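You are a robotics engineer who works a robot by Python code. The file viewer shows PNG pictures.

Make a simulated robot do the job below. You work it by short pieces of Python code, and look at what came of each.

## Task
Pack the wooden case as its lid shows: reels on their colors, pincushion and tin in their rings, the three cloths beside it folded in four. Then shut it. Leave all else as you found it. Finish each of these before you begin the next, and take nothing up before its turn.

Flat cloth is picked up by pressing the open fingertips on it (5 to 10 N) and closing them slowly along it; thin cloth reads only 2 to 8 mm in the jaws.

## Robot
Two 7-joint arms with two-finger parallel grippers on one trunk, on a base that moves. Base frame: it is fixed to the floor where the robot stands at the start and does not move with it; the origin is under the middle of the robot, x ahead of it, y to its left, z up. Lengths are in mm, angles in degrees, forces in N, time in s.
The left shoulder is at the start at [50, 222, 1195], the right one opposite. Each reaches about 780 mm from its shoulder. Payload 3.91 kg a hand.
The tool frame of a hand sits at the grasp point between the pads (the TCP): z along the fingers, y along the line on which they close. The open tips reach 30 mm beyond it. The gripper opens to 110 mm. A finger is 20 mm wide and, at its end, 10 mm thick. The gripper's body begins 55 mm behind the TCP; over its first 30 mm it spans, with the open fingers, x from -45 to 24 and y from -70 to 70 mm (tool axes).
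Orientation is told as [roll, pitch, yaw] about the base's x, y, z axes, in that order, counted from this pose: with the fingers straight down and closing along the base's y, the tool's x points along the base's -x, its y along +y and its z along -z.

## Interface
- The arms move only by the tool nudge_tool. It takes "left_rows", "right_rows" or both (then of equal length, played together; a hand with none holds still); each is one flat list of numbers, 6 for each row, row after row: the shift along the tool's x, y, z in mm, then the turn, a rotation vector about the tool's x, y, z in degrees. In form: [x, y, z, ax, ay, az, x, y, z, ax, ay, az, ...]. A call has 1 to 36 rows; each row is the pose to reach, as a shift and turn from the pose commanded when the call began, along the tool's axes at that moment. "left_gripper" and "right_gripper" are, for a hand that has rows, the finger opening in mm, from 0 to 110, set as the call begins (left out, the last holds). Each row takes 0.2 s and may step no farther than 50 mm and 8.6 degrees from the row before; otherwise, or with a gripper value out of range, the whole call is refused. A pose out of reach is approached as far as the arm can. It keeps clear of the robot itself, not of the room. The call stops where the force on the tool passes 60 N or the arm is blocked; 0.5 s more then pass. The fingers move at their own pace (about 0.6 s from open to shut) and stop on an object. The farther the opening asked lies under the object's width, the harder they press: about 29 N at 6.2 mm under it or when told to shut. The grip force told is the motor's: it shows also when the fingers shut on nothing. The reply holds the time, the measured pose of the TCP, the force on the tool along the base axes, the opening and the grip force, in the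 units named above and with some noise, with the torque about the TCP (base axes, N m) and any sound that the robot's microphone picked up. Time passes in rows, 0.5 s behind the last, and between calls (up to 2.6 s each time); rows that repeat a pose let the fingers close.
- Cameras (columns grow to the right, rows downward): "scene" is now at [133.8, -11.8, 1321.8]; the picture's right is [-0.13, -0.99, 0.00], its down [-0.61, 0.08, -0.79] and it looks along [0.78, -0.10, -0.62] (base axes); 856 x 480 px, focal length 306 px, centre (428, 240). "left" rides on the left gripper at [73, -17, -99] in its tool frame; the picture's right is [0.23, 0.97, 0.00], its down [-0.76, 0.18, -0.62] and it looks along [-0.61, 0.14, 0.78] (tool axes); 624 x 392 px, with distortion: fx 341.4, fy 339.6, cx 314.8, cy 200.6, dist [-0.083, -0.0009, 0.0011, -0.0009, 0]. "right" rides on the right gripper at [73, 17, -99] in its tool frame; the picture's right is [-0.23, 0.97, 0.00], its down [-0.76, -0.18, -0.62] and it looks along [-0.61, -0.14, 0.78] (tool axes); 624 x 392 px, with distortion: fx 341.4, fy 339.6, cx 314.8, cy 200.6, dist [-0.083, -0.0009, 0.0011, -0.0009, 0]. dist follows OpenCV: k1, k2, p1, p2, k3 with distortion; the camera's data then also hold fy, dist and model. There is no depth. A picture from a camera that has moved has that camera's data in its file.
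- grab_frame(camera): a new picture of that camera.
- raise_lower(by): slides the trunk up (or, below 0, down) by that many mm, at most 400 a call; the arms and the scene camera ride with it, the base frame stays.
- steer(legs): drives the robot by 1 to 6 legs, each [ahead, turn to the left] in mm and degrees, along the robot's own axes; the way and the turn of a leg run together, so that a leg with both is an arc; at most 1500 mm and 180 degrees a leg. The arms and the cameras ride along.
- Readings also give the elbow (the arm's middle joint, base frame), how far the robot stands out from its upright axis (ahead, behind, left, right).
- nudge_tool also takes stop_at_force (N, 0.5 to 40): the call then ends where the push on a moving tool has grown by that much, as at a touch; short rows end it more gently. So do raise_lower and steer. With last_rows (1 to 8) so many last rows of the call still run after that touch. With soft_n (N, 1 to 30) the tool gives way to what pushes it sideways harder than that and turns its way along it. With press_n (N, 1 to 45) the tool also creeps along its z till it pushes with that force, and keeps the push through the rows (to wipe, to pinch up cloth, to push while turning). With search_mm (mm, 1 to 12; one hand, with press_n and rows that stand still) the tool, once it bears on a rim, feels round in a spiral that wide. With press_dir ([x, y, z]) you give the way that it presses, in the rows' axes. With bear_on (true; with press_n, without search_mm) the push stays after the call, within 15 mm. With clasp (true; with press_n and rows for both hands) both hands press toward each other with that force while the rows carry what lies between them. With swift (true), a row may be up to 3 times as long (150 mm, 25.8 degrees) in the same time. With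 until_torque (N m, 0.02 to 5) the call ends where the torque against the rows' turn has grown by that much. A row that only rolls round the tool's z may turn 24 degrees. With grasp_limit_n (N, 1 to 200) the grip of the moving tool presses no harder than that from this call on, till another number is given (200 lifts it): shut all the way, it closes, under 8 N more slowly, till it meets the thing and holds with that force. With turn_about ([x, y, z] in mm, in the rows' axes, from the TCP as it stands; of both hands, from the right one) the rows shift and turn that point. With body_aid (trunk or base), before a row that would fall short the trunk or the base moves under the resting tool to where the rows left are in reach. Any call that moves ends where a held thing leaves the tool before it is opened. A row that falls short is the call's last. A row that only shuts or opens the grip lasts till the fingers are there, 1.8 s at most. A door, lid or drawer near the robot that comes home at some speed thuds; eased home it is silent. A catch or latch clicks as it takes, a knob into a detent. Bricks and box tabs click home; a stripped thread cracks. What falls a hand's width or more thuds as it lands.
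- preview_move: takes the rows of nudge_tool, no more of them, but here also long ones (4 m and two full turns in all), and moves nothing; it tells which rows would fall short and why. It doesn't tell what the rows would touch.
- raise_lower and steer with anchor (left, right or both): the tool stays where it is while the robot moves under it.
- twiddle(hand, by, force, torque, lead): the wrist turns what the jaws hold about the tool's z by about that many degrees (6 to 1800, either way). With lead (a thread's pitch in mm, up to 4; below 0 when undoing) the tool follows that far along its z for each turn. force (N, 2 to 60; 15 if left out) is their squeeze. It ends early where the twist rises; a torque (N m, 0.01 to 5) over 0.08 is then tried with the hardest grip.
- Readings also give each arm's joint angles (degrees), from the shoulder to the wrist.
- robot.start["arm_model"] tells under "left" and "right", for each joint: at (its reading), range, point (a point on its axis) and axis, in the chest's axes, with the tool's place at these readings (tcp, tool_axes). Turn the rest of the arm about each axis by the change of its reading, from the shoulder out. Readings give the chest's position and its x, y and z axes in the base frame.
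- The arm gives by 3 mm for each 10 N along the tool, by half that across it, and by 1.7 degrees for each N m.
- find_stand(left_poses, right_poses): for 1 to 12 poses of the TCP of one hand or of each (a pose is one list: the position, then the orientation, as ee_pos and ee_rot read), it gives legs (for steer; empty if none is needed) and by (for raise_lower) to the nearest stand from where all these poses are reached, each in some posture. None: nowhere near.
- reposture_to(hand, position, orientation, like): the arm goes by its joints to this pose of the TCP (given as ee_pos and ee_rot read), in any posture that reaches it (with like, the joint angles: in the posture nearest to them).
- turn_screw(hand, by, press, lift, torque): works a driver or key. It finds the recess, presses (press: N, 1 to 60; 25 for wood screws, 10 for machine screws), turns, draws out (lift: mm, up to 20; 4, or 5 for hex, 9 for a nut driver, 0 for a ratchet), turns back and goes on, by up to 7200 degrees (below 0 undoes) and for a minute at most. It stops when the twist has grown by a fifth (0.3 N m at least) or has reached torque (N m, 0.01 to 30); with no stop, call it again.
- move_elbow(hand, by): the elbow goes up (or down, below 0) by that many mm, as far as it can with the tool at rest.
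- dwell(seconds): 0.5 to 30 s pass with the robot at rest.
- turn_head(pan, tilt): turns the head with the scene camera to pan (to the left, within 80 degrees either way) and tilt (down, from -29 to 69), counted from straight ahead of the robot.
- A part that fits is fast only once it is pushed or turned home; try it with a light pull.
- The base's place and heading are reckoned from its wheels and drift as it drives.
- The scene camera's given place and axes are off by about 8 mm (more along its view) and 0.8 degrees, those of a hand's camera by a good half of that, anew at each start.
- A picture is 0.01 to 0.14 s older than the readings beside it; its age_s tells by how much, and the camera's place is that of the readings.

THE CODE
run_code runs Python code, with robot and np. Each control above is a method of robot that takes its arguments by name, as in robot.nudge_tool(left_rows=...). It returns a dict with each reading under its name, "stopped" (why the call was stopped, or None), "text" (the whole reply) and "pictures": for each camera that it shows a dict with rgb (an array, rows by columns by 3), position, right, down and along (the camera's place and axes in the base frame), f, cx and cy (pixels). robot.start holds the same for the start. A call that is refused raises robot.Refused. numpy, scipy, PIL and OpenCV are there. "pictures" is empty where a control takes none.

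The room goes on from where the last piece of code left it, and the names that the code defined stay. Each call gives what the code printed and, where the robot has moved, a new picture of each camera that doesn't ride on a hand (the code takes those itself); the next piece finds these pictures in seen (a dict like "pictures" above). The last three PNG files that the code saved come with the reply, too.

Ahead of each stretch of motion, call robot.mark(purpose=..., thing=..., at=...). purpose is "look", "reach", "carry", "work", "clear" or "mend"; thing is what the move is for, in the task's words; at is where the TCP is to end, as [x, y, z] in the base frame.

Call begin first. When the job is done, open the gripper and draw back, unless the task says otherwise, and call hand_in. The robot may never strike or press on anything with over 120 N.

Request:
begin()

```text
The code runs in /workdir/runs/start0.
time: 0.0
left_ee_pos: [403.7, -11.0, 1156.2]
left_ee_rot: [-0.1, 0.0, 0.1]
left_ft_force: [0.0, 0.0, 0.0]
left_wrist_torque: [0.0, 0.0, 0.0]
left_width: 110.1
left_grasp_force: 0.0
left_joint angles: [117.4, 11.7, -95.3, 87.9, -63.3, 91.5, -104.6]
left_elbow: [313.0, 263.0, 1330.0]
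right_ee_pos: [286.8, -366.9, 1128.6]
right_ee_rot: [0.0, -0.2, 0.0]
right_ft_force: [0.0, 0.0, 0.0]
right_wrist_torque: [0.0, 0.0, 0.0]
right_width: 110.1
right_grasp_force: 0.1
right_joint angles: [49.3, 89.2, -21.3, 125.6, -73.4, 112.6, -140.6]
right_elbow: [71.0, -520.0, 1202.0]
trunk travel left (down, up): [-437.0, 45.0]
robot x, y, heading: [1.2, -1.3, -0.1]
stands out: [450.0, 290.0, 320.0, 580.0]
chest position: [-0.0, -0.0, 1195.4]
chest axes: [[1.0, 0.0, 0.0], [0.0, 1.0, 0.0], [0.0, 0.0, 1.0]]
head pan, tilt: [-7.2, 38.0]
at 0 s; pictures: scene
```

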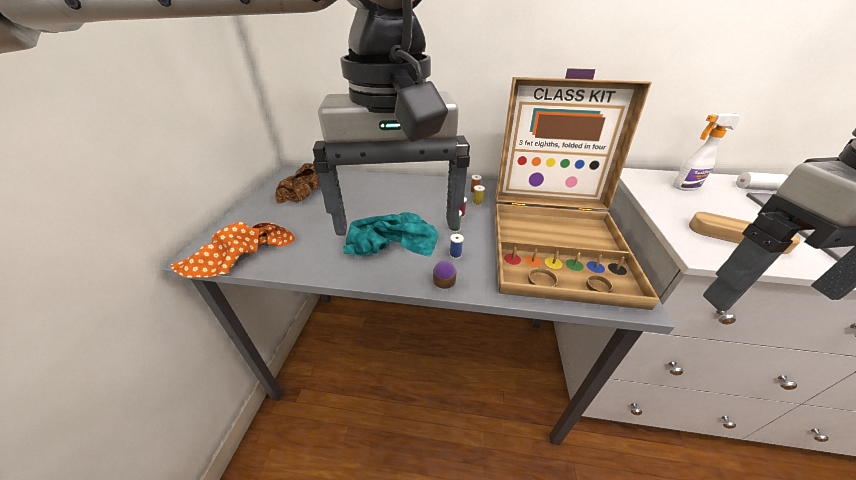

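```python
import numpy as np, cv2, json
from PIL import Image
print(robot.start.keys())
print(robot.start['text'])
print(robot.start['arm_model'])
def save(img,name): Image.fromarray(img).save(name)
def crop(p,x0,y0,x1,y1,s,name):
    im=p['rgb'] if isinstance(p,dict) else p
    c=cv2.resize(im[y0:y1,x0:x1],None,fx=s,fy=s,interpolation=cv2.INTER_CUBIC)
    save(c,name)
r=robot.grab_frame(camera='scene'); print(r.keys()); S0=r['pictures']['scene']
print({k:v for k,v in S0.items() if k!='rgb'})
crop(S0,420,50,690,330,4,'a.png')
L0=robot.grab_frame(camera='left')['pictures']['left']; R0=robot.grab_frame(camera='right')['pictures']['right']
print({k:v for k,v in L0.items() if k!='rgb'})
crop(L0,0,0,624,392,2,'b.png');crop(R0,0,0,624,392,2,'c.png')
```

```text
dict_keys(['stopped', 'text', 'time', 'left_ee_pos', 'left_ee_rot', 'left_ft_force', 'left_wrist_torque', 'left_width', 'left_grasp_force', 'left_joint angles', 'left_elbow', 'right_ee_pos', 'right_ee_rot', 'right_ft_force', 'right_wrist_torque', 'right_width', 'right_grasp_force', 'right_joint angles', 'right_elbow', 'trunk travel left (down, up)', 'robot x, y, heading', 'stands out', 'chest position', 'chest axes', 'head pan, tilt', 'pictures', 'arm_model'])
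time: 0.0
left_ee_pos: [403.7, -11.0, 1156.2]
left_ee_rot: [-0.1, 0.0, 0.1]
left_ft_force: [0.0, 0.0, 0.0]
left_wrist_torque: [0.0, 0.0, 0.0]
left_width: 110.1
left_grasp_force: 0.0
left_joint angles: [117.4, 11.7, -95.3, 87.9, -63.3, 91.5, -104.6]
left_elbow: [313.0, 263.0, 1330.0]
right_ee_pos: [286.8, -366.9, 1128.6]
right_ee_rot: [0.0, -0.2, 0.0]
right_ft_force: [0.0, 0.0, 0.0]
right_wrist_torque: [0.0, 0.0, 0.0]
right_width: 110.1
right_grasp_force: 0.1
right_joint angles: [49.3, 89.2, -21.3, 125.6, -73.4, 112.6, -140.6]
right_elbow: [71.0, -520.0, 1202.0]
trunk travel left (down, up): [-437.0, 45.0]
robot x, y, heading: [1.2, -1.3, -0.1]
stands out: [450.0, 290.0, 320.0, 580.0]
chest position: [-0.0, -0.0, 1195.4]
chest axes: [[1.0, 0.0, 0.0], [0.0, 1.0, 0.0], [0.0, 0.0, 1.0]]
head pan, tilt: [-7.2, 38.0]
{'left': {'at': [117.36, 11.67, -95.33, 87.85, -63.3, 91.47, -104.62], 'range': [[-66.0, 170.0], [-23.0, 147.0], [-147.0, 147.0], [2.0, 144.0], [-164.0, 164.0], [-115.0, 115.0], [-172.0, 172.0]], 'point': [[50.0, 157.8, 0.0], [50.0, 222.2, 0.0], [127.7, 240.3, 40.2], [313.3, 262.9, 134.1], [353.9, 178.6, 145.6], [403.6, -10.8, 150.9], [403.7, -10.8, 95.9]], 'axis': [[0.0, -1.0, 0.0], [-0.4596, 0.0, 0.8881], [-0.8698, -0.2022, -0.4501], [0.4409, 0.091, -0.8929], [-0.254, 0.9668, -0.0268], [0.9672, 0.2541, 0.0002], [-0.0005, 0.0011, 1.0]], 'slides': [False, False, False, False, False, False, False], 'tcp': [403.7, -11.0, -39.1], 'tool_axes': [[-1.0, -0.0017, -0.0005], [-0.0017, 1.0, -0.0011], [0.0005, -0.0011, -1.0]]}, 'right': {'at': [49.28, 89.22, -21.34, 125.64, -73.36, 112.56, -140.59], 'range': [[-66.0, 170.0], [-23.0, 147.0], [-147.0, 147.0], [2.0, 144.0], [-164.0, 164.0], [-115.0, 115.0], [-172.0, 172.0]], 'point': [[50.0, -157.8, 0.0], [50.0, -222.2, 0.0], [50.9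, -311.5, -0.8], [70.7, -519.7, 6.7], [146.8, -481.8, 47.6], [286.2, -366.9, 123.2], [286.4, -366.9, 68.2]], 'axis': [[0.0, -1.0, 0.0], [-0.6524, 0.0, -0.7579], [0.0103, -0.9999, -0.0089], [-0.4684, -0.0127, 0.8834], [0.7119, 0.5867, 0.386], [-0.6354, 0.7722, -0.0017], [0.003, 0.0003, -1.0]], 'slides': [False, False, False, False, False, False, False], 'tcp': [286.8, -366.9, -66.8], 'tool_axes': [[-1.0, -0.0007, -0.003], [-0.0007, 1.0, 0.0003], [0.003, 0.0003, -1.0]]}}
dict_keys(['stopped', 'text', 'taken', 'pictures'])
{'position': array([ 133.8,  -11.8, 1321.8]), 'right': array([-0.1254, -0.9921,  0.    ]), 'down': array([-0.6105,  0.0772, -0.7882]), 'along': array([ 0.782 , -0.0988, -0.6154]), 'f': 306.4, 'cx': 428.0, 'cy': 240.0, 'age_s': 0.048}
{'position': array([ 330.9,  -26.7, 1255.2]), 'right': array([-2.268e-01,  9.740e-01, -6.000e-04]), 'down': array([0.761 , 0.1776, 0.6239]), 'along': array([ 0.6078,  0.141 , -0.7815]), 'f': 341.4, 'cx': 314.8, 'cy': 200.6, 'fy': 339.6, 'dist': array([-0.083 , -0.0009,  0.0011, -0.0009,  0.    ]), 'model': 'radial', 'age_s': 0.024}
at 0 s; pictures: a.png, b.png, c.png
```

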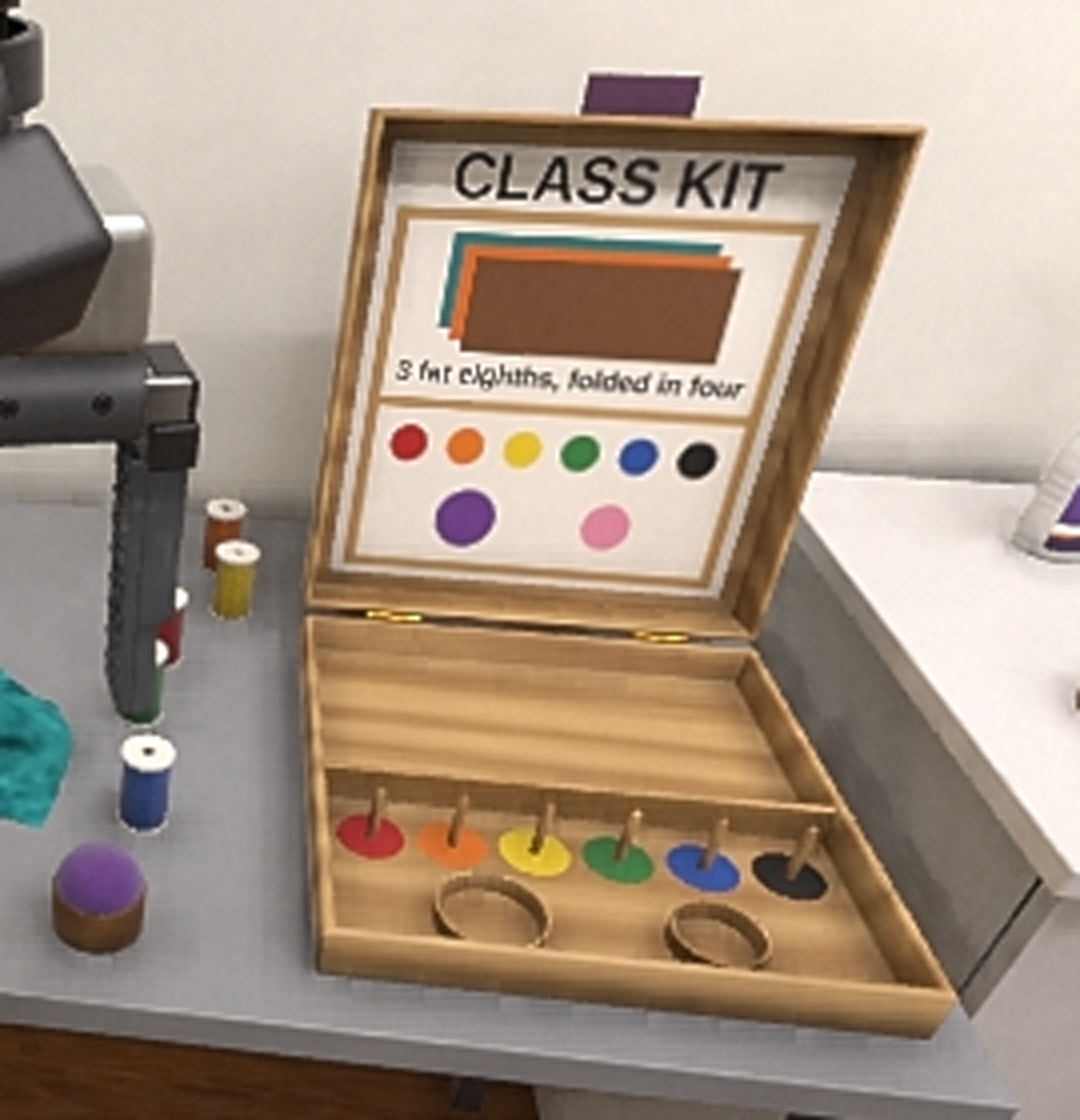

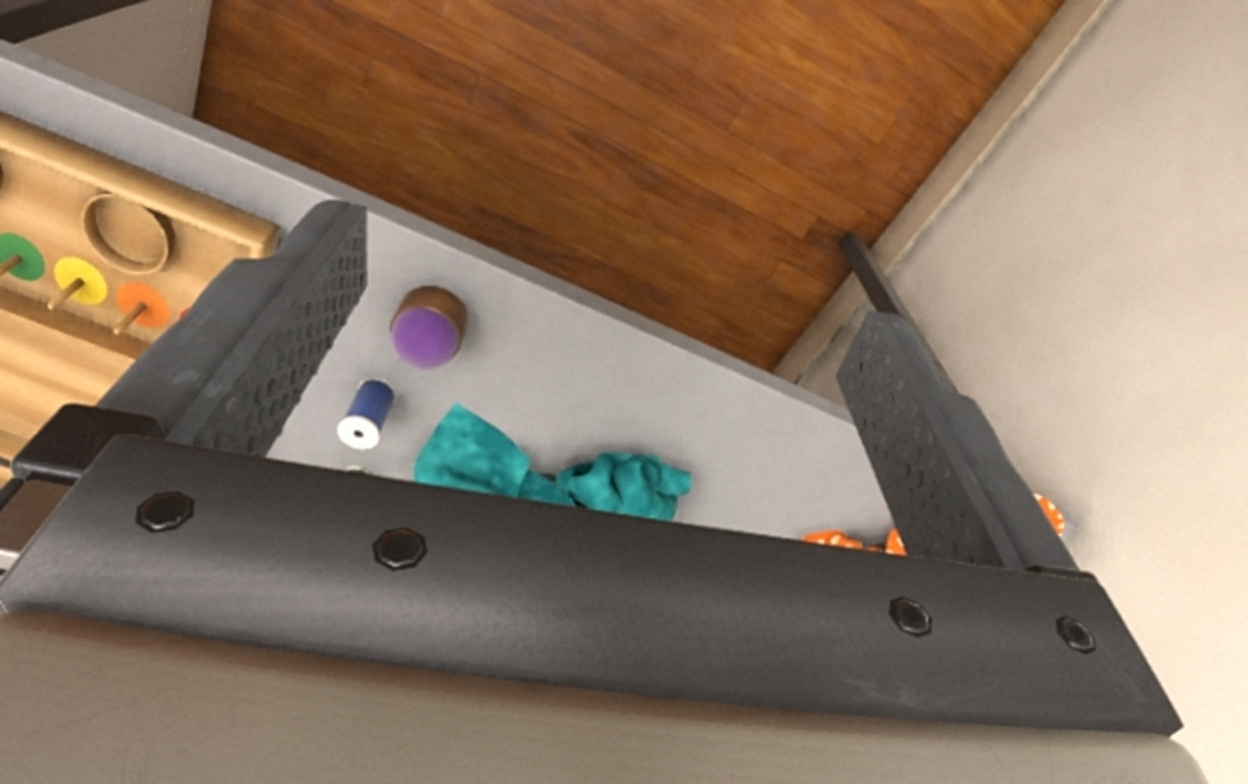

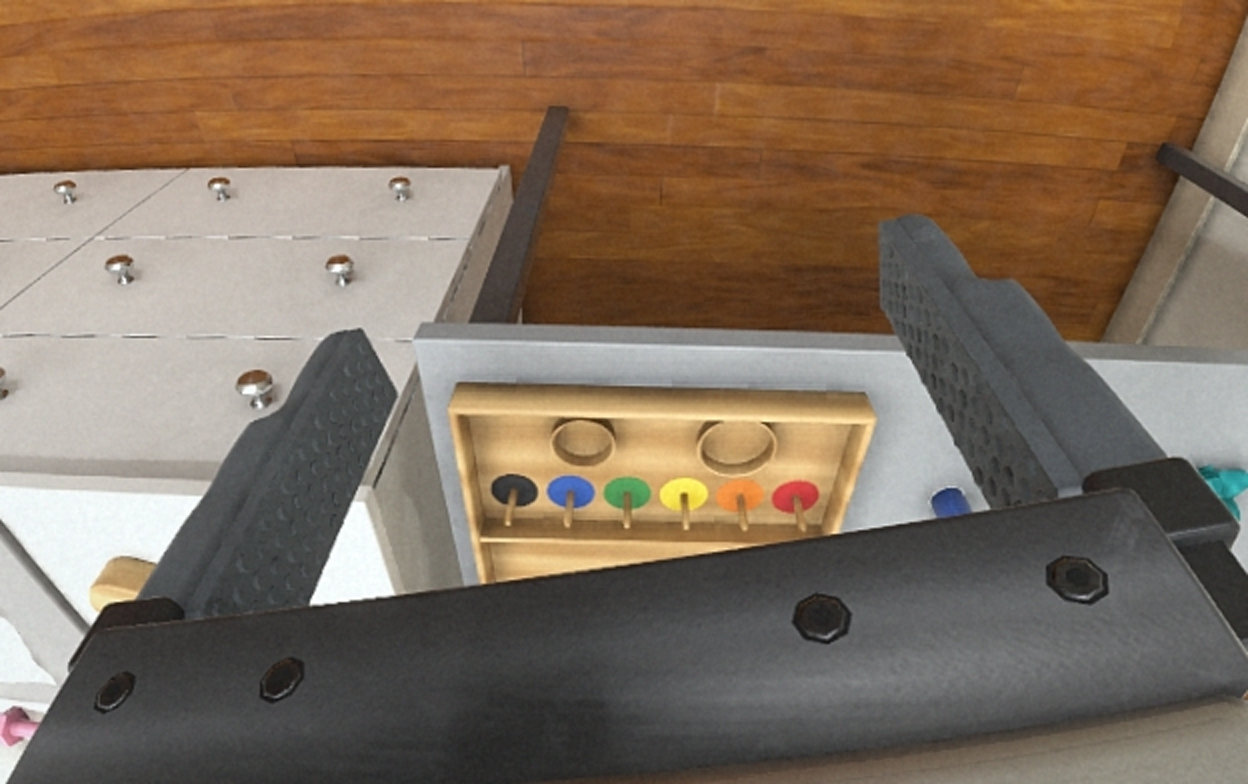

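```python
from scipy.spatial.transform import Rotation as Rot
np.set_printoptions(precision=1,suppress=True,linewidth=160)
def ray(p,u,v):
    if 'dist' in p and p['dist'] is not None:
        K=np.array([[p['f'],0,p['cx']],[0,p['fy'],p['cy']],[0,0,1.]])
        x,y=cv2.undistortPoints(np.array([[[u,v]]],float),K,np.array(p['dist'],float))[0,0]
    else:
        x=(u-p['cx'])/p['f']; y=(v-p['cy'])/p['f']
    d=p['along']+x*p['right']+y*p['down']
    return np.array(p['position'],float),d/np.linalg.norm(d)
def proj(p,P):
    P=np.atleast_2d(np.array(P,float))-p['position']
    z=P@p['along']; x=P@p['right']/z; y=P@p['down']/z
    if 'dist' in p and p['dist'] is not None:
        k1,k2,p1,p2,k3=p['dist']; r2=x*x+y*y; k=1+k1*r2+k2*r2*r2
        x,y=x*k+2*p1*x*y+p2*(r2+2*x*x), y*k+p1*(r2+2*y*y)+2*p2*x*y
        return np.stack([p['cx']+p['f']*x,p['cy']+p['fy']*y],-1)
    return np.stack([p['cx']+p['f']*x,p['cy']+p['f']*y],-1)
def onz(p,u,v,z):
    o,d=ray(p,u,v); return o+d*(z-o[2])/d[2]
def tri(*obs):
    A=np.zeros((3,3));b=np.zeros(3);rs=[]
    for p,u,v in obs:
        o,d=ray(p,u,v);M=np.eye(3)-np.outer(d,d);A+=M;b+=M@o;rs.append((o,M))
    P=np.linalg.solve(A,b)
    return P,[round(float(np.linalg.norm(M@(P-o))),1) for o,M in rs]
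def sa(x,y): return (S0,420+(x+.5)/4-.5,50+(y+.5)/4-.5)
def ra(x,y): return (R0,(x+.5)/2-.5,(y+.5)/2-.5)
def la(x,y): return (L0,(x+.5)/2-.5,(y+.5)/2-.5)
print('red',tri(sa(370,836),ra(796,496)))
print('orange',tri(sa(453,845),ra(740,495),la(142,304)))
print('yellow',tri(sa(535,852),ra(683,494),la(80,280)))
print('green',tri(sa(618,860),ra(627,493)))
print('blue',tri(sa(703,867),ra(570,492)))
print('black',tri(sa(790,876),ra(514,490)))
print('case FL top',tri(sa(320,932),ra(876,421)))
print('case FR top',tri(sa(955,995),ra(448,408)))
print('case FL bot',tri(sa(318,970),ra(866,393)))
print('case FR bot',tri(sa(936,1036),ra(457,383)))
print('blue reel top',tri(sa(148,752),la(359,433)))
print('table FR',tri((S0,673,327),ra(414,338)))
crop(S0,150,130,500,310,3,'a.png')
crop(S0,600,80,856,330,4,'b.png')
```

```text
red (array([ 702.6, -305.4,  789.9]), [0.6, 0.6])
orange (array([ 685.6, -355.6,  790.5]), [1.5, 1.4, 2.6])
yellow (array([ 674.3, -407. ,  788.4]), [1.9, 1.3, 2.7])
green (array([ 666.1, -459.2,  784.9]), [0.1, 0.1])
blue (array([ 654.2, -511.3,  783.4]), [0.3, 0.3])
black (array([ 639.3, -561.5,  783.6]), [0.2, 0.2])
case FL top (array([ 603.7, -236.9,  811.8]), [0.1, 0.1])
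case FR top (array([ 518.7, -572.5,  804. ]), [1.3, 1.3])
case FL bot (array([ 596.7, -237.6,  785.4]), [1.2, 1.2])
case FR bot (array([ 511.3, -566.8,  780.3]), [0.5, 0.5])
blue reel top (array([ 706.6, -152.2,  870.9]), [1.6, 1.6])
table FR (array([ 472.7, -593.3,  760.7]), [0.9, 0.9])
at 0 s; pictures: a.png, b.png
```

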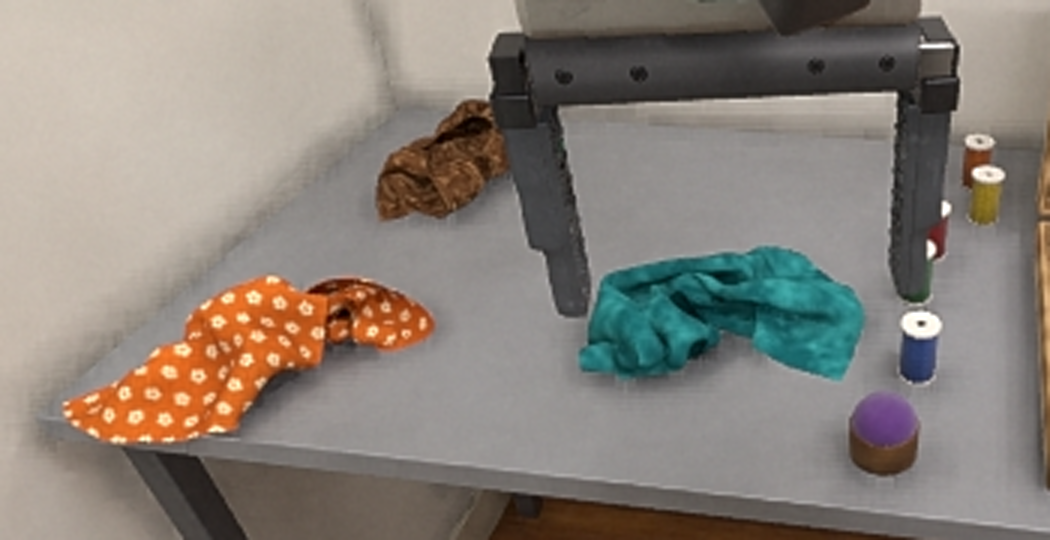

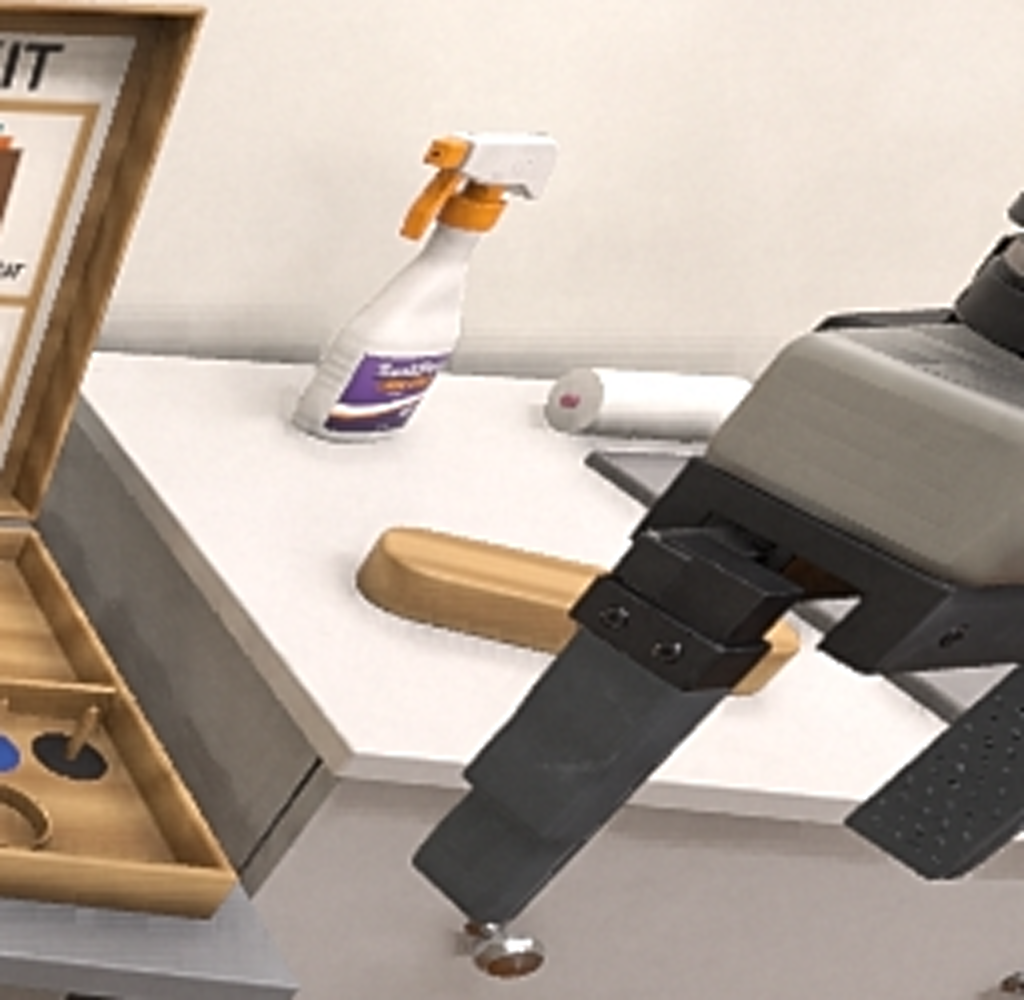

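```python
Z=778
for n,(u,v) in dict(FL=(163,268),BL=(281,166),FR=(673,327),back=(490,180),frontmid=(420,299)).items():
    print(n,onz(S0,u,v,Z))
for n,(u,v) in dict(pinc=(444,282),blue=(456,254),green=(455,228),red=(461,214),yel=(478,203),org=(475,191),teal=(390,238),orange=(235,250),brown=(297,187)).items():
    print(n,onz(S0,u,v,Z))
print('floor: legs',onz(S0,277,398,0),onz(S0,556,442,0),onz(S0,326,301,0),onz(S0,536,326,0))
print('wall base',onz(S0,222,478,0),onz(S0,318,303,0))
print('dresser',onz(S0,583,416,0),onz(S0,855,455,0))
print('case BL',onz(S0,*sa(305,615)[1:],810),'BR',onz(S0,*sa(755,648)[1:],810),'divL',onz(S0,*sa(326,768)[1:],805),'divR',onz(S0,*sa(834,808)[1:],805))
import inspect
print([m for m in dir(robot) if not m.startswith('_')])
```

```text
FL [794.1 594.4 778. ]
BL [1399.9  446.9  778. ]
FR [ 463.2 -575.7  778. ]
back [1167.2 -382.9  778. ]
frontmid [607.1 -52.9 778. ]
pinc [ 653.8 -117.1  778. ]
blue [ 753.8 -167.   778. ]
green [ 873.3 -187.9  778. ]
red [ 947.  -222.2  778. ]
yel [1006.9 -294.1  778. ]
org [1089.9 -304.4  778. ]
teal [848.1   9.4 778. ]
orange [847.2 436.6 778. ]
brown [1202.2  342.4  778. ]
floor: legs [818.1 544.3   0. ] [ 514.8 -550.2    0. ] [1335.6  410.7    0. ] [1028.7 -686.1    0. ]
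wall base [556.  664.6  -0. ] [1326.4  452.8    0. ]
dresser [ 589.  -700.2    0. ] [  336.1 -1626.3     0. ]
case BL [ 946.1 -333.7  810. ] BR [ 855.4 -662.9  810. ] divL [ 758.4 -291.4  805. ] divR [ 675.9 -607.5  805. ]
['Refused', 'start']
at 0 s; pictures: none, as the robot has not moved
```

```python
robot.mark(purpose='look',thing='room between the robot and the table',at=[403.7,-11,1156.2])
r=robot.turn_head(pan=-7,tilt=69)
print(r['text'])
```

```text
time: 1.4
left_ee_pos: [403.7, -11.0, 1156.2]
left_ee_rot: [-0.1, 0.0, 0.1]
left_ft_force: [0.0, 0.0, 0.0]
left_wrist_torque: [0.03, 0.0, 0.02]
left_width: 110.1
left_grasp_force: 0.1
left_joint angles: [117.4, 11.7, -95.3, 87.9, -63.3, 91.5, -104.6]
left_elbow: [313.0, 263.0, 1330.0]
right_ee_pos: [286.8, -366.9, 1128.6]
right_ee_rot: [0.0, -0.2, 0.0]
right_ft_force: [0.1, 0.0, 0.0]
right_wrist_torque: [-0.01, 0.01, 0.01]
right_width: 110.1
right_grasp_force: 0.0
right_joint angles: [49.3, 89.2, -21.3, 125.6, -73.4, 112.6, -140.6]
right_elbow: [71.0, -520.0, 1202.0]
trunk travel left (down, up): [-437.0, 45.0]
robot x, y, heading: [1.2, -1.3, -0.1]
stands out: [450.0, 290.0, 320.0, 580.0]
chest position: [-0.0, -0.0, 1195.4]
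chest axes: [[1.0, 0.0, 0.0], [0.0, 1.0, 0.0], [0.0, 0.0, 1.0]]
head pan, tilt: [-7.1, 68.7]
at 1 s; pictures: scene
```

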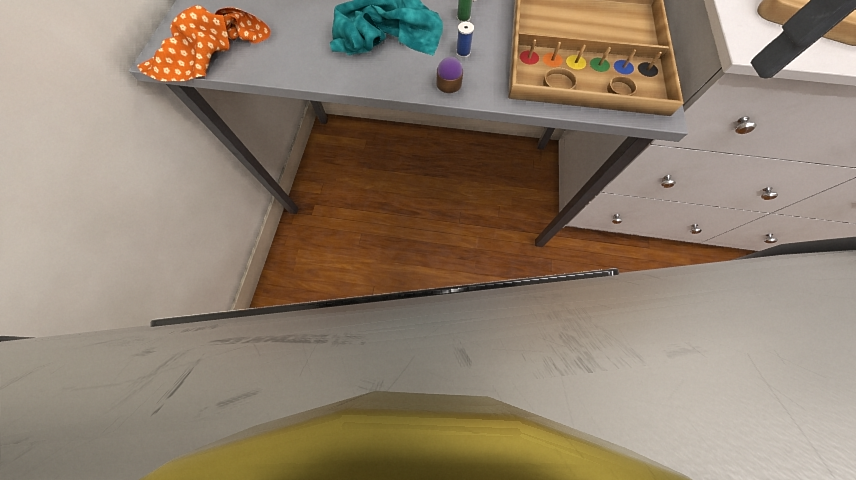

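```python
S1=seen['scene']; print({k:v for k,v in S1.items() if k!='rgb'})
TH=np.radians(-15)
U=np.array([np.cos(TH),np.sin(TH),0]);V=np.array([-np.sin(TH),np.cos(TH),0]);W=np.array([0,0,1.])
def B(u,v,z): return u*U+v*V+z*W
def T(P): P=np.array(P,float); return np.stack([P@U,P@V,P[...,2]],-1)
for u in (900,1000,1100,1131,1200,1300):
  for pitch in (0,-20):
    r=robot.find_stand(left_poses=[list(B(u,-12,815))+[0,pitch,-15]])
    print(u,pitch,r['text'])
```

```text
{'position': array([  99.4,   -7.3, 1279.4]), 'right': array([-0.1, -1. ,  0. ]), 'down': array([-0.9,  0.1, -0.4]), 'along': array([ 0.4, -0. , -0.9]), 'f': 306.4, 'cx': 428.0, 'cy': 240.0, 'age_s': 0.037}
900 0 legs: [[0.0, -31.0], [437.3, 0.0], [0.0, 16.0]]
by: -100.0
900 -20 legs: [[0.0, -31.0], [437.3, 0.0], [0.0, 31.0]]
by: -100.0
1000 0 legs: [[0.0, -36.9], [375.0, 0.0], [0.0, -23.1]]
by: -100.0
1000 -20 legs: [[0.0, -18.4], [474.3, 0.0], [0.0, 3.4]]
by: -100.0
1100 0 legs: [[0.0, -18.4], [474.3, 0.0], [0.0, -41.6]]
by: -300.0
1100 -20 legs: [[0.0, -21.8], [403.9, 0.0], [0.0, -38.2]]
by: -300.0
1131 0 legs: [[0.0, -9.5], [456.2, 0.0], [0.0, -80.5]]
by: -300.0
1131 -20 legs: [[0.0, -31.0], [437.3, 0.0], [0.0, -29.0]]
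by: -300.0
1200 0 legs: [[0.0, -18.4], [474.3, 0.0], [0.0, -71.6]]
by: -300.0
1200 -20 legs: [[0.0, -9.5], [456.2, 0.0], [0.0, -80.5]]
by: -300.0
1300 0 legs: None
by: None
1300 -20 legs: [[0.0, -18.4], [474.3, 0.0], [0.0, -71.6]]
by: -300.0
at 1 s; pictures: scene
```

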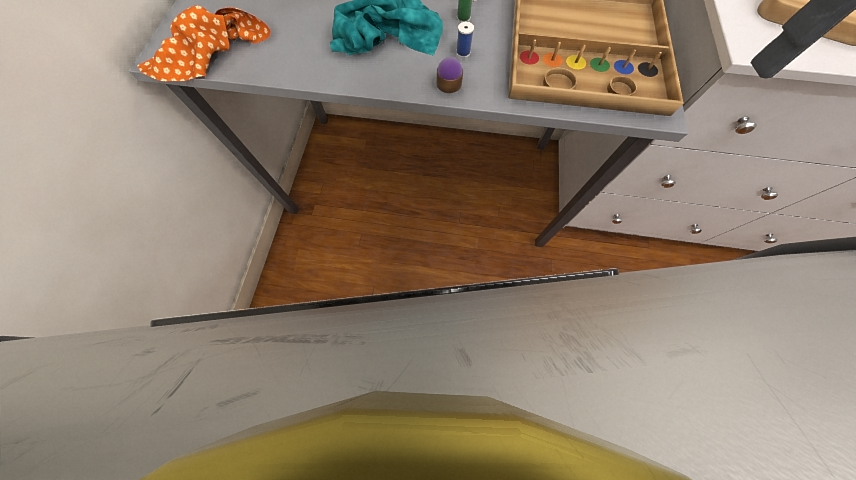

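```python
from scipy.spatial.transform import Slerp
RZ=np.diag([-1.,1,-1])
def Rm(rpy): return Rot.from_euler('xyz',rpy,degrees=True).as_matrix()@RZ
def rpy(R): return Rot.from_matrix(R@RZ).as_euler('xyz',degrees=True)
ST=dict(robot.start); ST.update({k:v for k,v in r.items() if k.startswith('left_') or k.startswith('right_')})
def upd(r):
    for k,v in r.items():
        if k not in('pictures','text'): ST[k]=v
    return r
def pose(h): return np.array(ST[h+'_ee_pos'],float),Rm(ST[h+'_ee_rot'])
def show(r=None,hs=('left','right')):
    if r is not None and r.get('stopped'): print('STOPPED:',r['stopped'])
    for h in hs:
        print(h,'uvz',T(ST[h+'_ee_pos']),'rot',ST[h+'_ee_rot'],'F',ST[h+'_ft_force'],'w',ST[h+'_width'],'g',ST[h+'_grasp_force'],'elb',T(ST[h+'_elbow']),'q',ST[h+'_joint angles'])
    if r is not None:
        for l in r['text'].split('\n'):
            if not l.startswith(('left_','right_','trunk','robot x','stands','chest','head','time')): print('  >',l)
    print('t',ST['time'],'chest',T(ST['chest position']))
def dense(p0,R0,wps,blend=40):
    # polyline with rounded corners; returns dense positions and rotations
    P=[np.array(p0,float)]+[np.array(w[0],float) for w in wps]; Rs=[R0]+[w[1] for w in wps]
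    n=len(P); sl=Slerp(np.arange(n),Rot.from_matrix(np.array(Rs)))
    L=[max(np.linalg.norm(P[i+1]-P[i]),1e-6) for i in range(n-1)]
    ts=np.linspace(0,n-1,200*(n-1)+1); out=[]
    for t in ts:
        i=min(int(t),n-2); q=P[i]+(P[i+1]-P[i])*(t-i)
        k=int(round(t))
        if 0<k<n-1:
            bl=wps[k-1][2] if len(wps[k-1])>2 else blend
            b=min(bl,L[k-1]*.5,L[k]*.5)
            if b>0.5:
                s=(t-k)*(L[k-1] if t<k else L[k])
                if abs(s)<b:
                    a=(s+b)/(2*b); A=P[k]+(P[k-1]-P[k])*b/L[k-1]; C=P[k]+(P[k+1]-P[k])*b/L[k]
                    q=(1-a)**2*A+2*a*(1-a)*P[k]+a*a*C
        out.append(q)
    return np.array(out),sl(ts)
def plen(Pd,Rd,step,rstep):
    dl=np.linalg.norm(np.diff(Pd,axis=0),axis=1)/step
    dr=np.degrees((Rd[:-1].inv()*Rd[1:]).magnitude())/rstep
    return np.concatenate([[0],np.cumsum(np.maximum(np.maximum(dl,dr),1e-9))])
def profile(n,ease=True):
    w=np.ones(n)
    if ease and n>=4: w[0]=.55;w[-1]=.4;w[-2]=.8
    elif ease and n>=2: w[-1]=.6
    return np.cumsum(w)/w.sum(),w.sum()
def mkrows(h,wps,step=45,rstep=7.8,n=None,ease=True,blend=40):
    p0,R0=pose(h); Pd,Rd=dense(p0,R0,wps,blend); s=plen(Pd,Rd,step,rstep)
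    m=1
    while profile(m,ease)[1]<s[-1]: m+=1
    if n is None or n<m: n=m
    f=profile(n,ease)[0]*s[-1]; idx=np.interp(f,s,np.arange(len(s)))
    sl=Slerp(np.arange(len(s)),Rd); rows=[]
    for i in idx:
        q=np.array([np.interp(i,np.arange(len(s)),Pd[:,k]) for k in range(3)]); R=sl(min(i,len(s)-1)).as_matrix()
        rows.append(list(R0.T@(q-p0))+list(Rot.from_matrix(R0.T@R).as_rotvec(degrees=True)))
    return np.array(rows)
def build(left=None,right=None,step=45,rstep=7.8,hold=0,ease=True,blend=40,n=None):
    d={h:w for h,w in(('left',left),('right',right)) if w is not None}
    n=max([len(mkrows(h,w,step,rstep,n,ease,blend)) for h,w in d.items()])
    a={}
    for h,w in d.items():
        rows=mkrows(h,w,step,rstep,n,ease,blend)
        if hold: rows=np.vstack([rows]+[rows[-1:]]*hold)
        a[h+'_rows']=[round(float(x),3) for x in rows.ravel()]
    return a
def go(left=None,right=None,lg=None,rg=None,step=45,rstep=7.8,hold=0,ease=True,blend=40,n=None,quiet=False,**kw):
    a=build(left,right,step,rstep,hold,ease,blend,n)
    if lg is not None: a['left_gripper']=float(lg)
    if rg is not None: a['right_gripper']=float(rg)
    r=upd(robot.nudge_tool(**a,**kw))
    if not quiet or r.get('stopped'): show(r,[h for h,w in(('left',left),('right',right)) if w is not None])
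    return r
def pv(left=None,right=None,**k):
    r=robot.preview_move(**build(left,right,**k)); print(r['text']); return r
def mark(purpose,thing,at): robot.mark(purpose=purpose,thing=thing,at=[round(float(x),1) for x in at])
def grab(c): return robot.grab_frame(camera=c)['pictures'][c]
tgt=np.array([300,340,1110.])
pv(left=[(tgt,Rm([0,0,0]))])
```

```text
every row is in reach
at 1 s; pictures: scene
```

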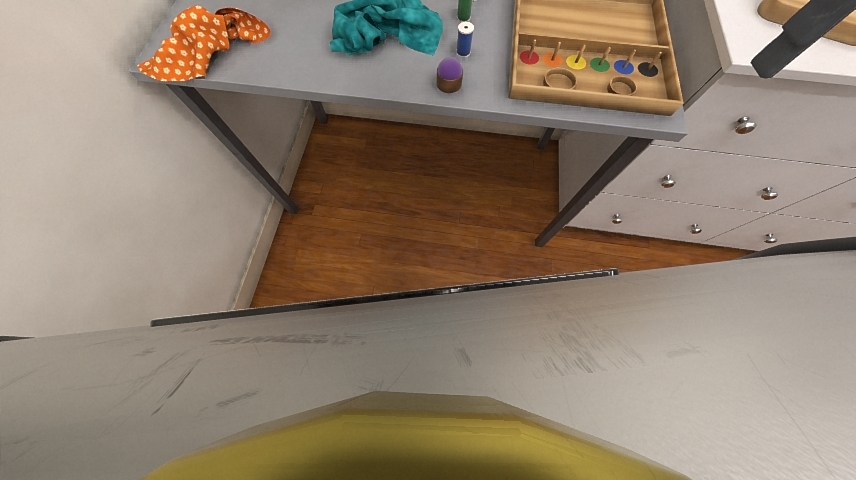

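```python
tgt=np.array([370,330,1150.])
mark('look','the table behind the left hand',tgt)
r=go(left=[(tgt,Rm([0,0,0]))])
r=upd(robot.turn_head(pan=-7,tilt=42)); print(ST['stands out'])
S2=grab('scene'); crop(S2,380,110,560,290,6,'a.png')
```

```text
left uvz [ 272.   415.1 1150.4] rot [-0.2, 0.0, 0.0] F [-0.9, -0.7, -2.0] w 110.1 g 0.0 elb [  17.2  519.1 1252. ] q [120.8, 71.0, -97.5, 110.2, -72.7, 106.5, -138.8]
  > left joints allow a turn about the tool's z of: [30.0, -310.0]
t 3.6 chest [   0.1   -0.1 1195.2]
[420.0, 290.0, 560.0, 580.0]
at 5 s; pictures: scene, a.png
```

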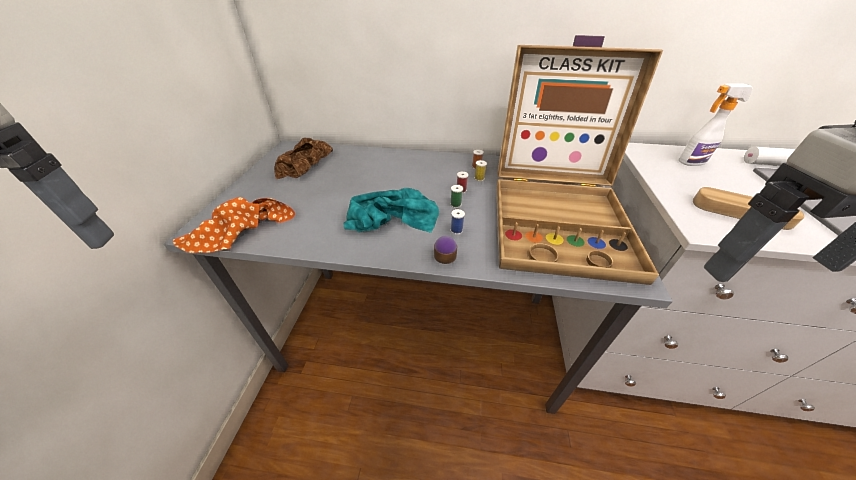

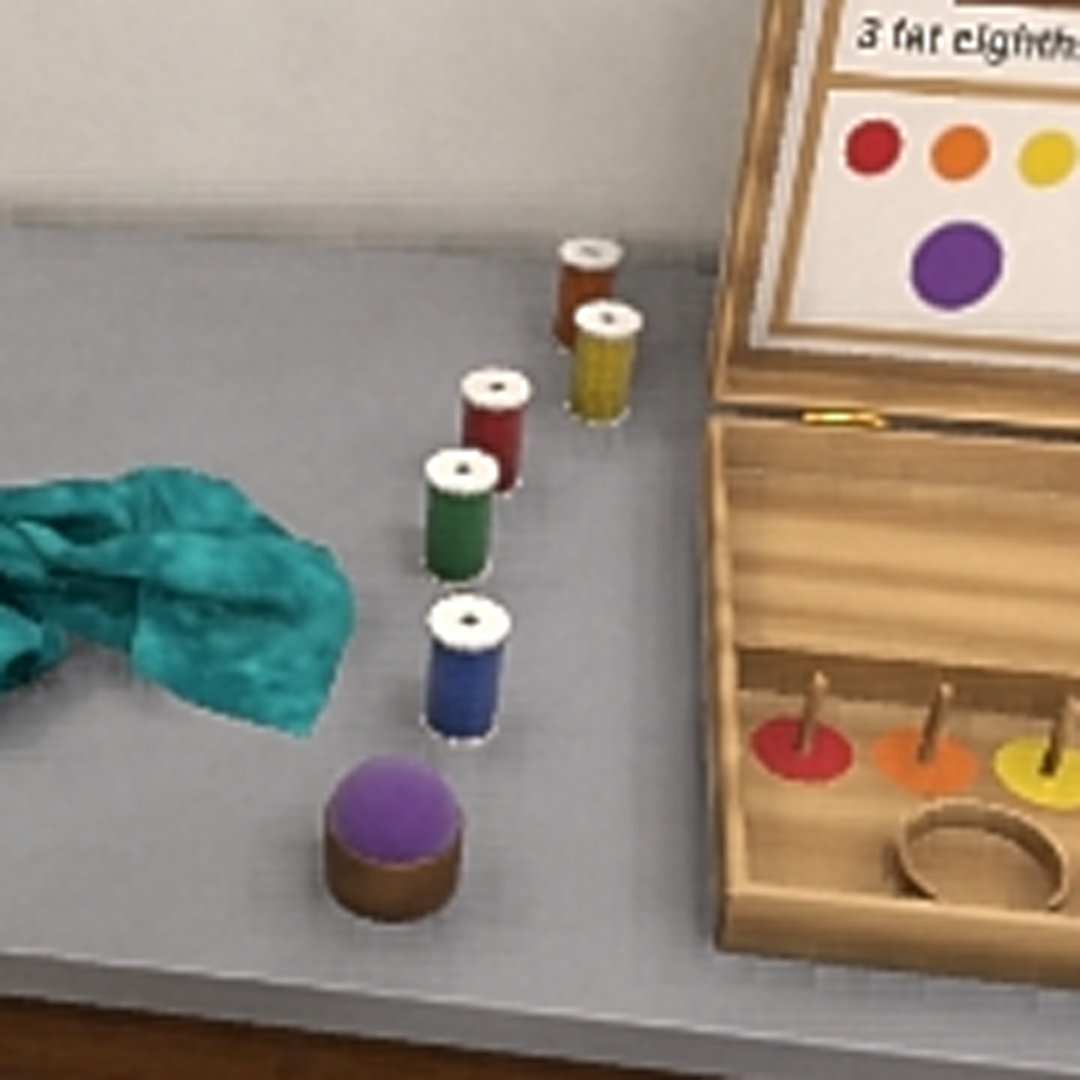

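```python
L1=grab('left');crop(L1,0,0,624,392,2,'a.png')
crop(S2,160,110,360,270,6,'b.png')
crop(R0,0,220,120,392,6,'c.png')
```

```text
at 5 s; pictures: a.png, b.png, c.png
```

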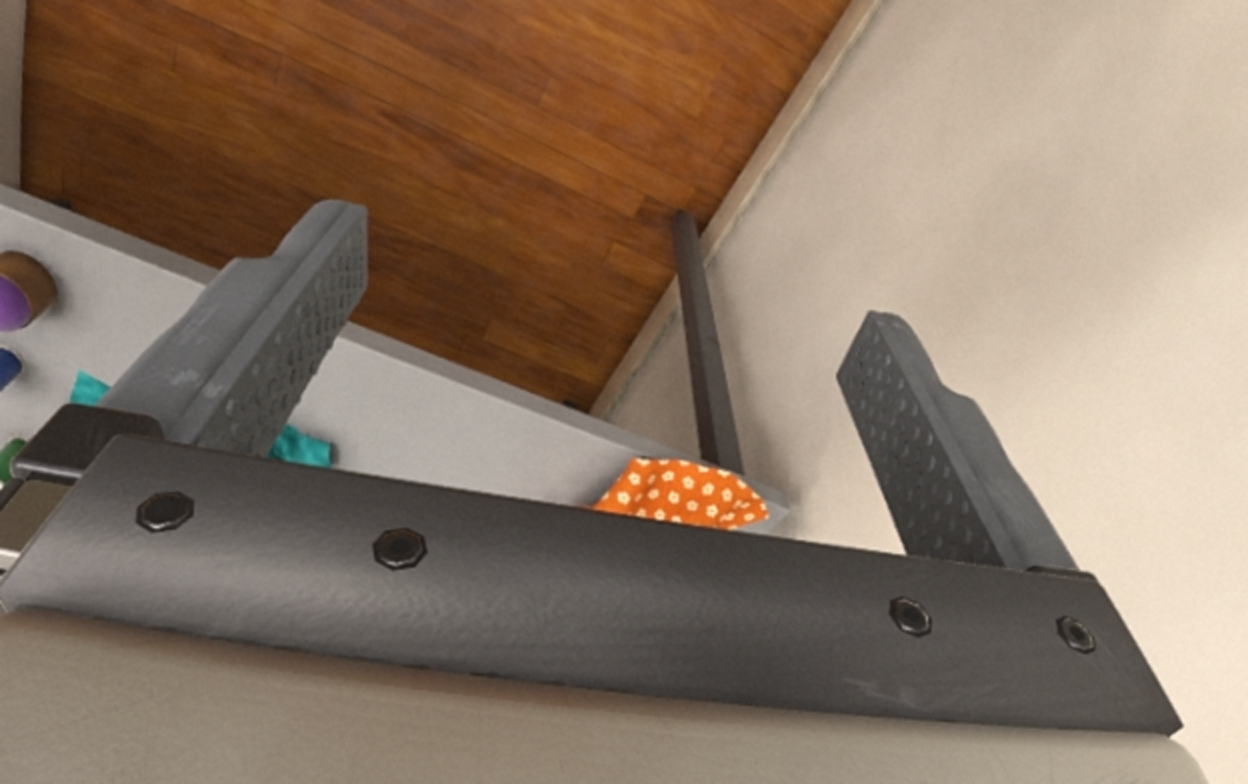

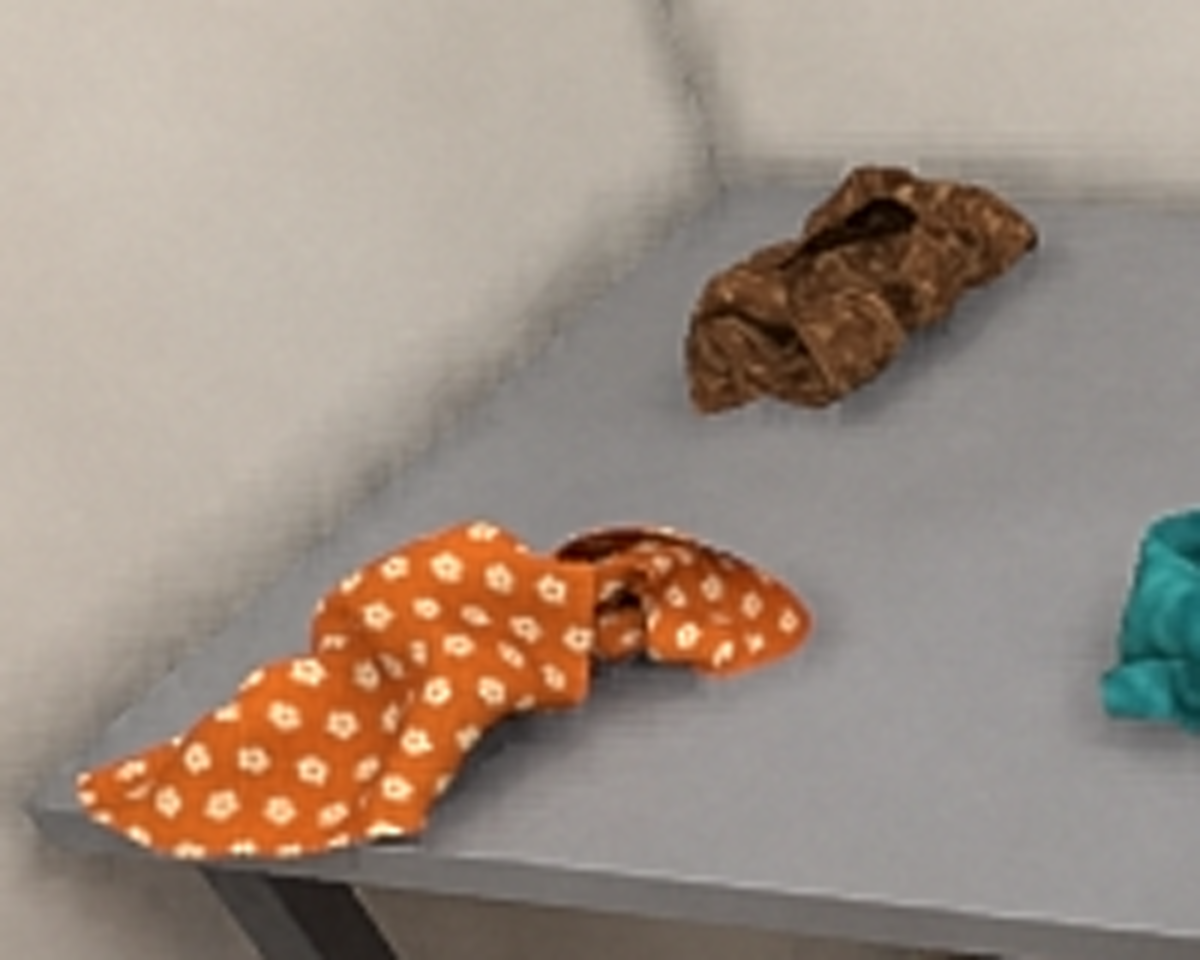

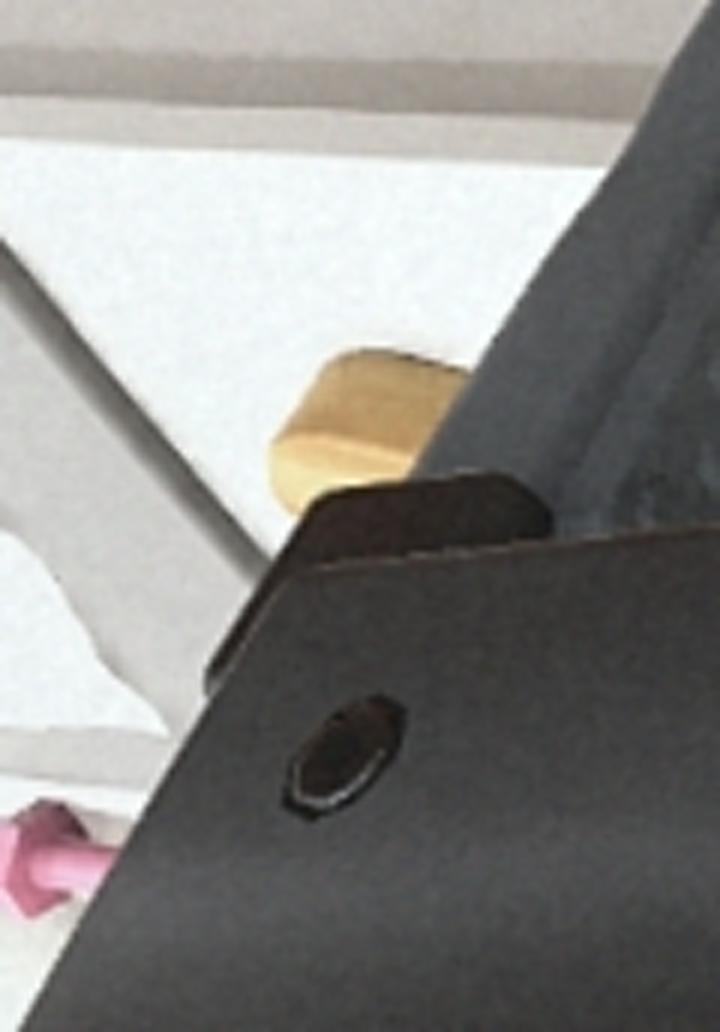

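```python
mark('look','black reel and tin',ST['right_ee_pos'])
r=upd(robot.turn_head(pan=-55,tilt=32))
S3=grab('scene'); crop(S3,200,60,700,330,2.5,'a.png')
```

```text
at 6 s; pictures: scene, a.png
```

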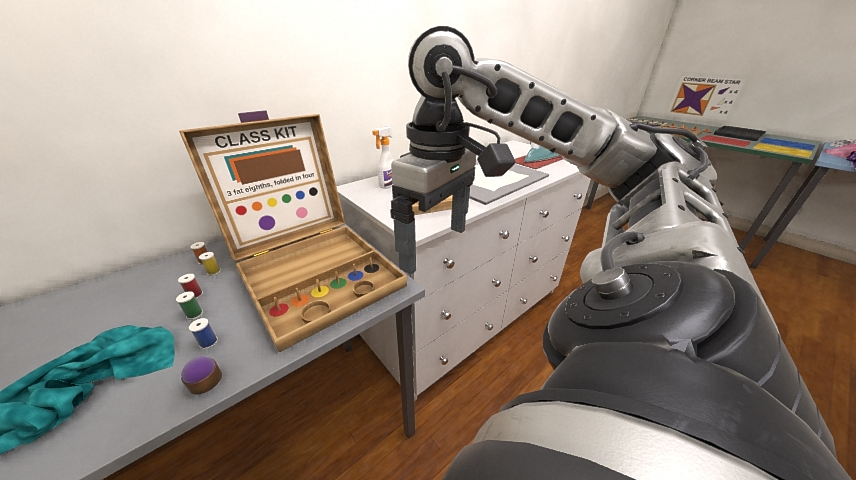

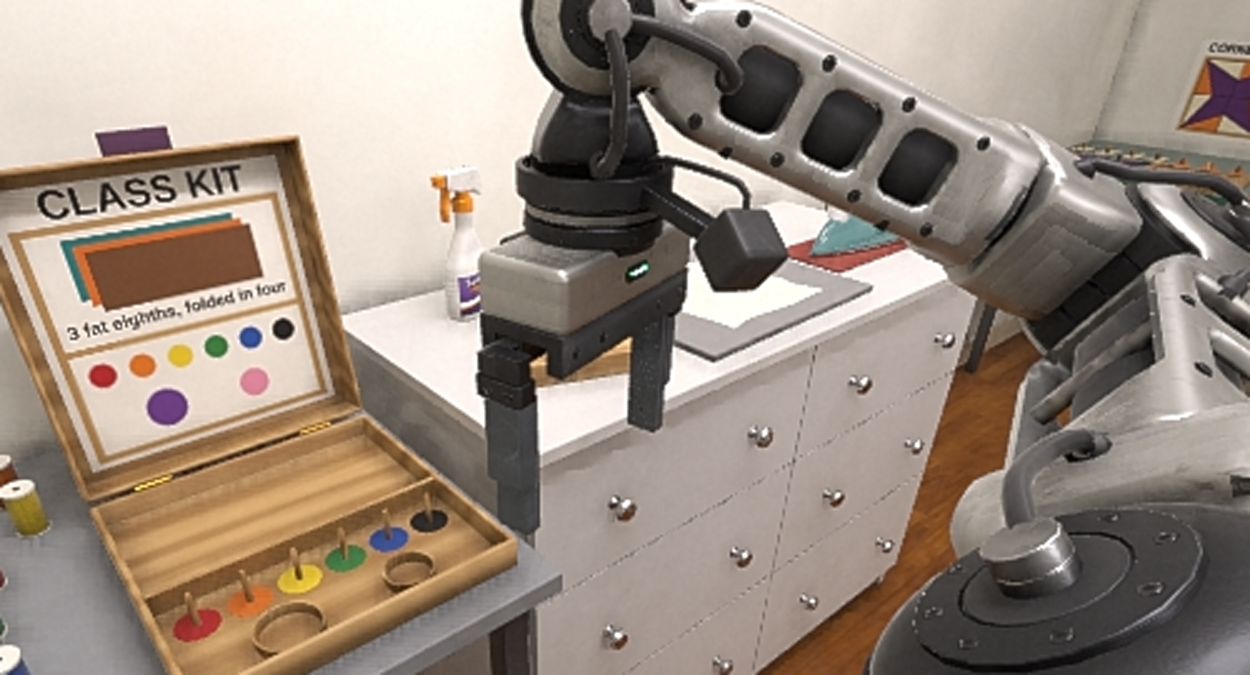

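```python
P,e=tri((S2,165.0,244.0),(L1,394.5,255.3));print('FL',P,T(P),e)
for p,u,v in [(L1,0,99),(L1,200,170),(L1,300,216),(R0,210,169),(R0,420,176),(R0,620,183)]:
    print(T(onz(p,u,v,778)))
from scipy.optimize import fsolve
def arcs(goal,hd):
    def f(x):
        L,t1=x; t2=hd-t1; p=np.zeros(2); h=0
        for t in(t1,t2):
            a=np.radians(t); c=L*np.sinc(a/2/np.pi); p+=c*np.array([np.cos(h+a/2),np.sin(h+a/2)]); h+=a
        return p-goal[:2]
    L,t1=fsolve(f,[200,10]); return [[L,t1],[L,hd-t1]]
legs=arcs(B(440,150,0),-15);print(legs)
```

```text
FL [783.3 593.7 773. ] [603.  776.2 773. ] [8.5, 8.5]
[588.3  33.8 778. ]
[570.3 358.4 778. ]
[583.  550.9 778. ]
[ 597.9 -439.5  778. ]
[ 601.3 -103.5  778. ]
[600.7 265.8 778. ]
[[np.float64(234.61730900182107), np.float64(15.11698572794112)], [np.float64(234.61730900182107), np.float64(-30.11698572794112)]]
at 6 s; pictures: none, as the robot has not moved
```

```python
mark('reach','reels',B(727,-217,1129))
r=upd(robot.turn_head(pan=-15,tilt=52))
r=upd(robot.steer(legs=[[float(a),float(b)] for a,b in legs])); show(r); print(ST['robot x, y, heading'],ST['stands out'])
S4=grab('scene'); crop(S4,350,0,750,330,3,'a.png')
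R1=grab('right');crop(R1,0,0,624,392,2,'b.png')
L2=grab('left');crop(L2,0,0,624,392,2,'c.png')
```

```text
left uvz [ 795.4  477.9 1149.8] rot [-0.1, 0.0, -14.4] F [0.5, 0.3, -1.2] w 110.1 g 0.1 elb [ 575.2  642.8 1252. ] q [120.6, 70.9, -97.5, 110.4, -72.8, 106.5, -138.6]
right uvz [ 718.2 -219.9 1128.7] rot [0.0, -0.2, -14.5] F [1.2, -0.2, -2.7] w 110.1 g 0.0 elb [ 503.1 -374.6 1202. ] q [49.2, 89.3, -21.2, 125.6, -73.3, 112.6, -140.6]
t 11.4 chest [ 428.3  144.5 1195.2]
[450.9, 27.8, -14.6] [420.0, 290.0, 560.0, 580.0]
at 11 s; pictures: scene, a.png, b.png, c.png
```

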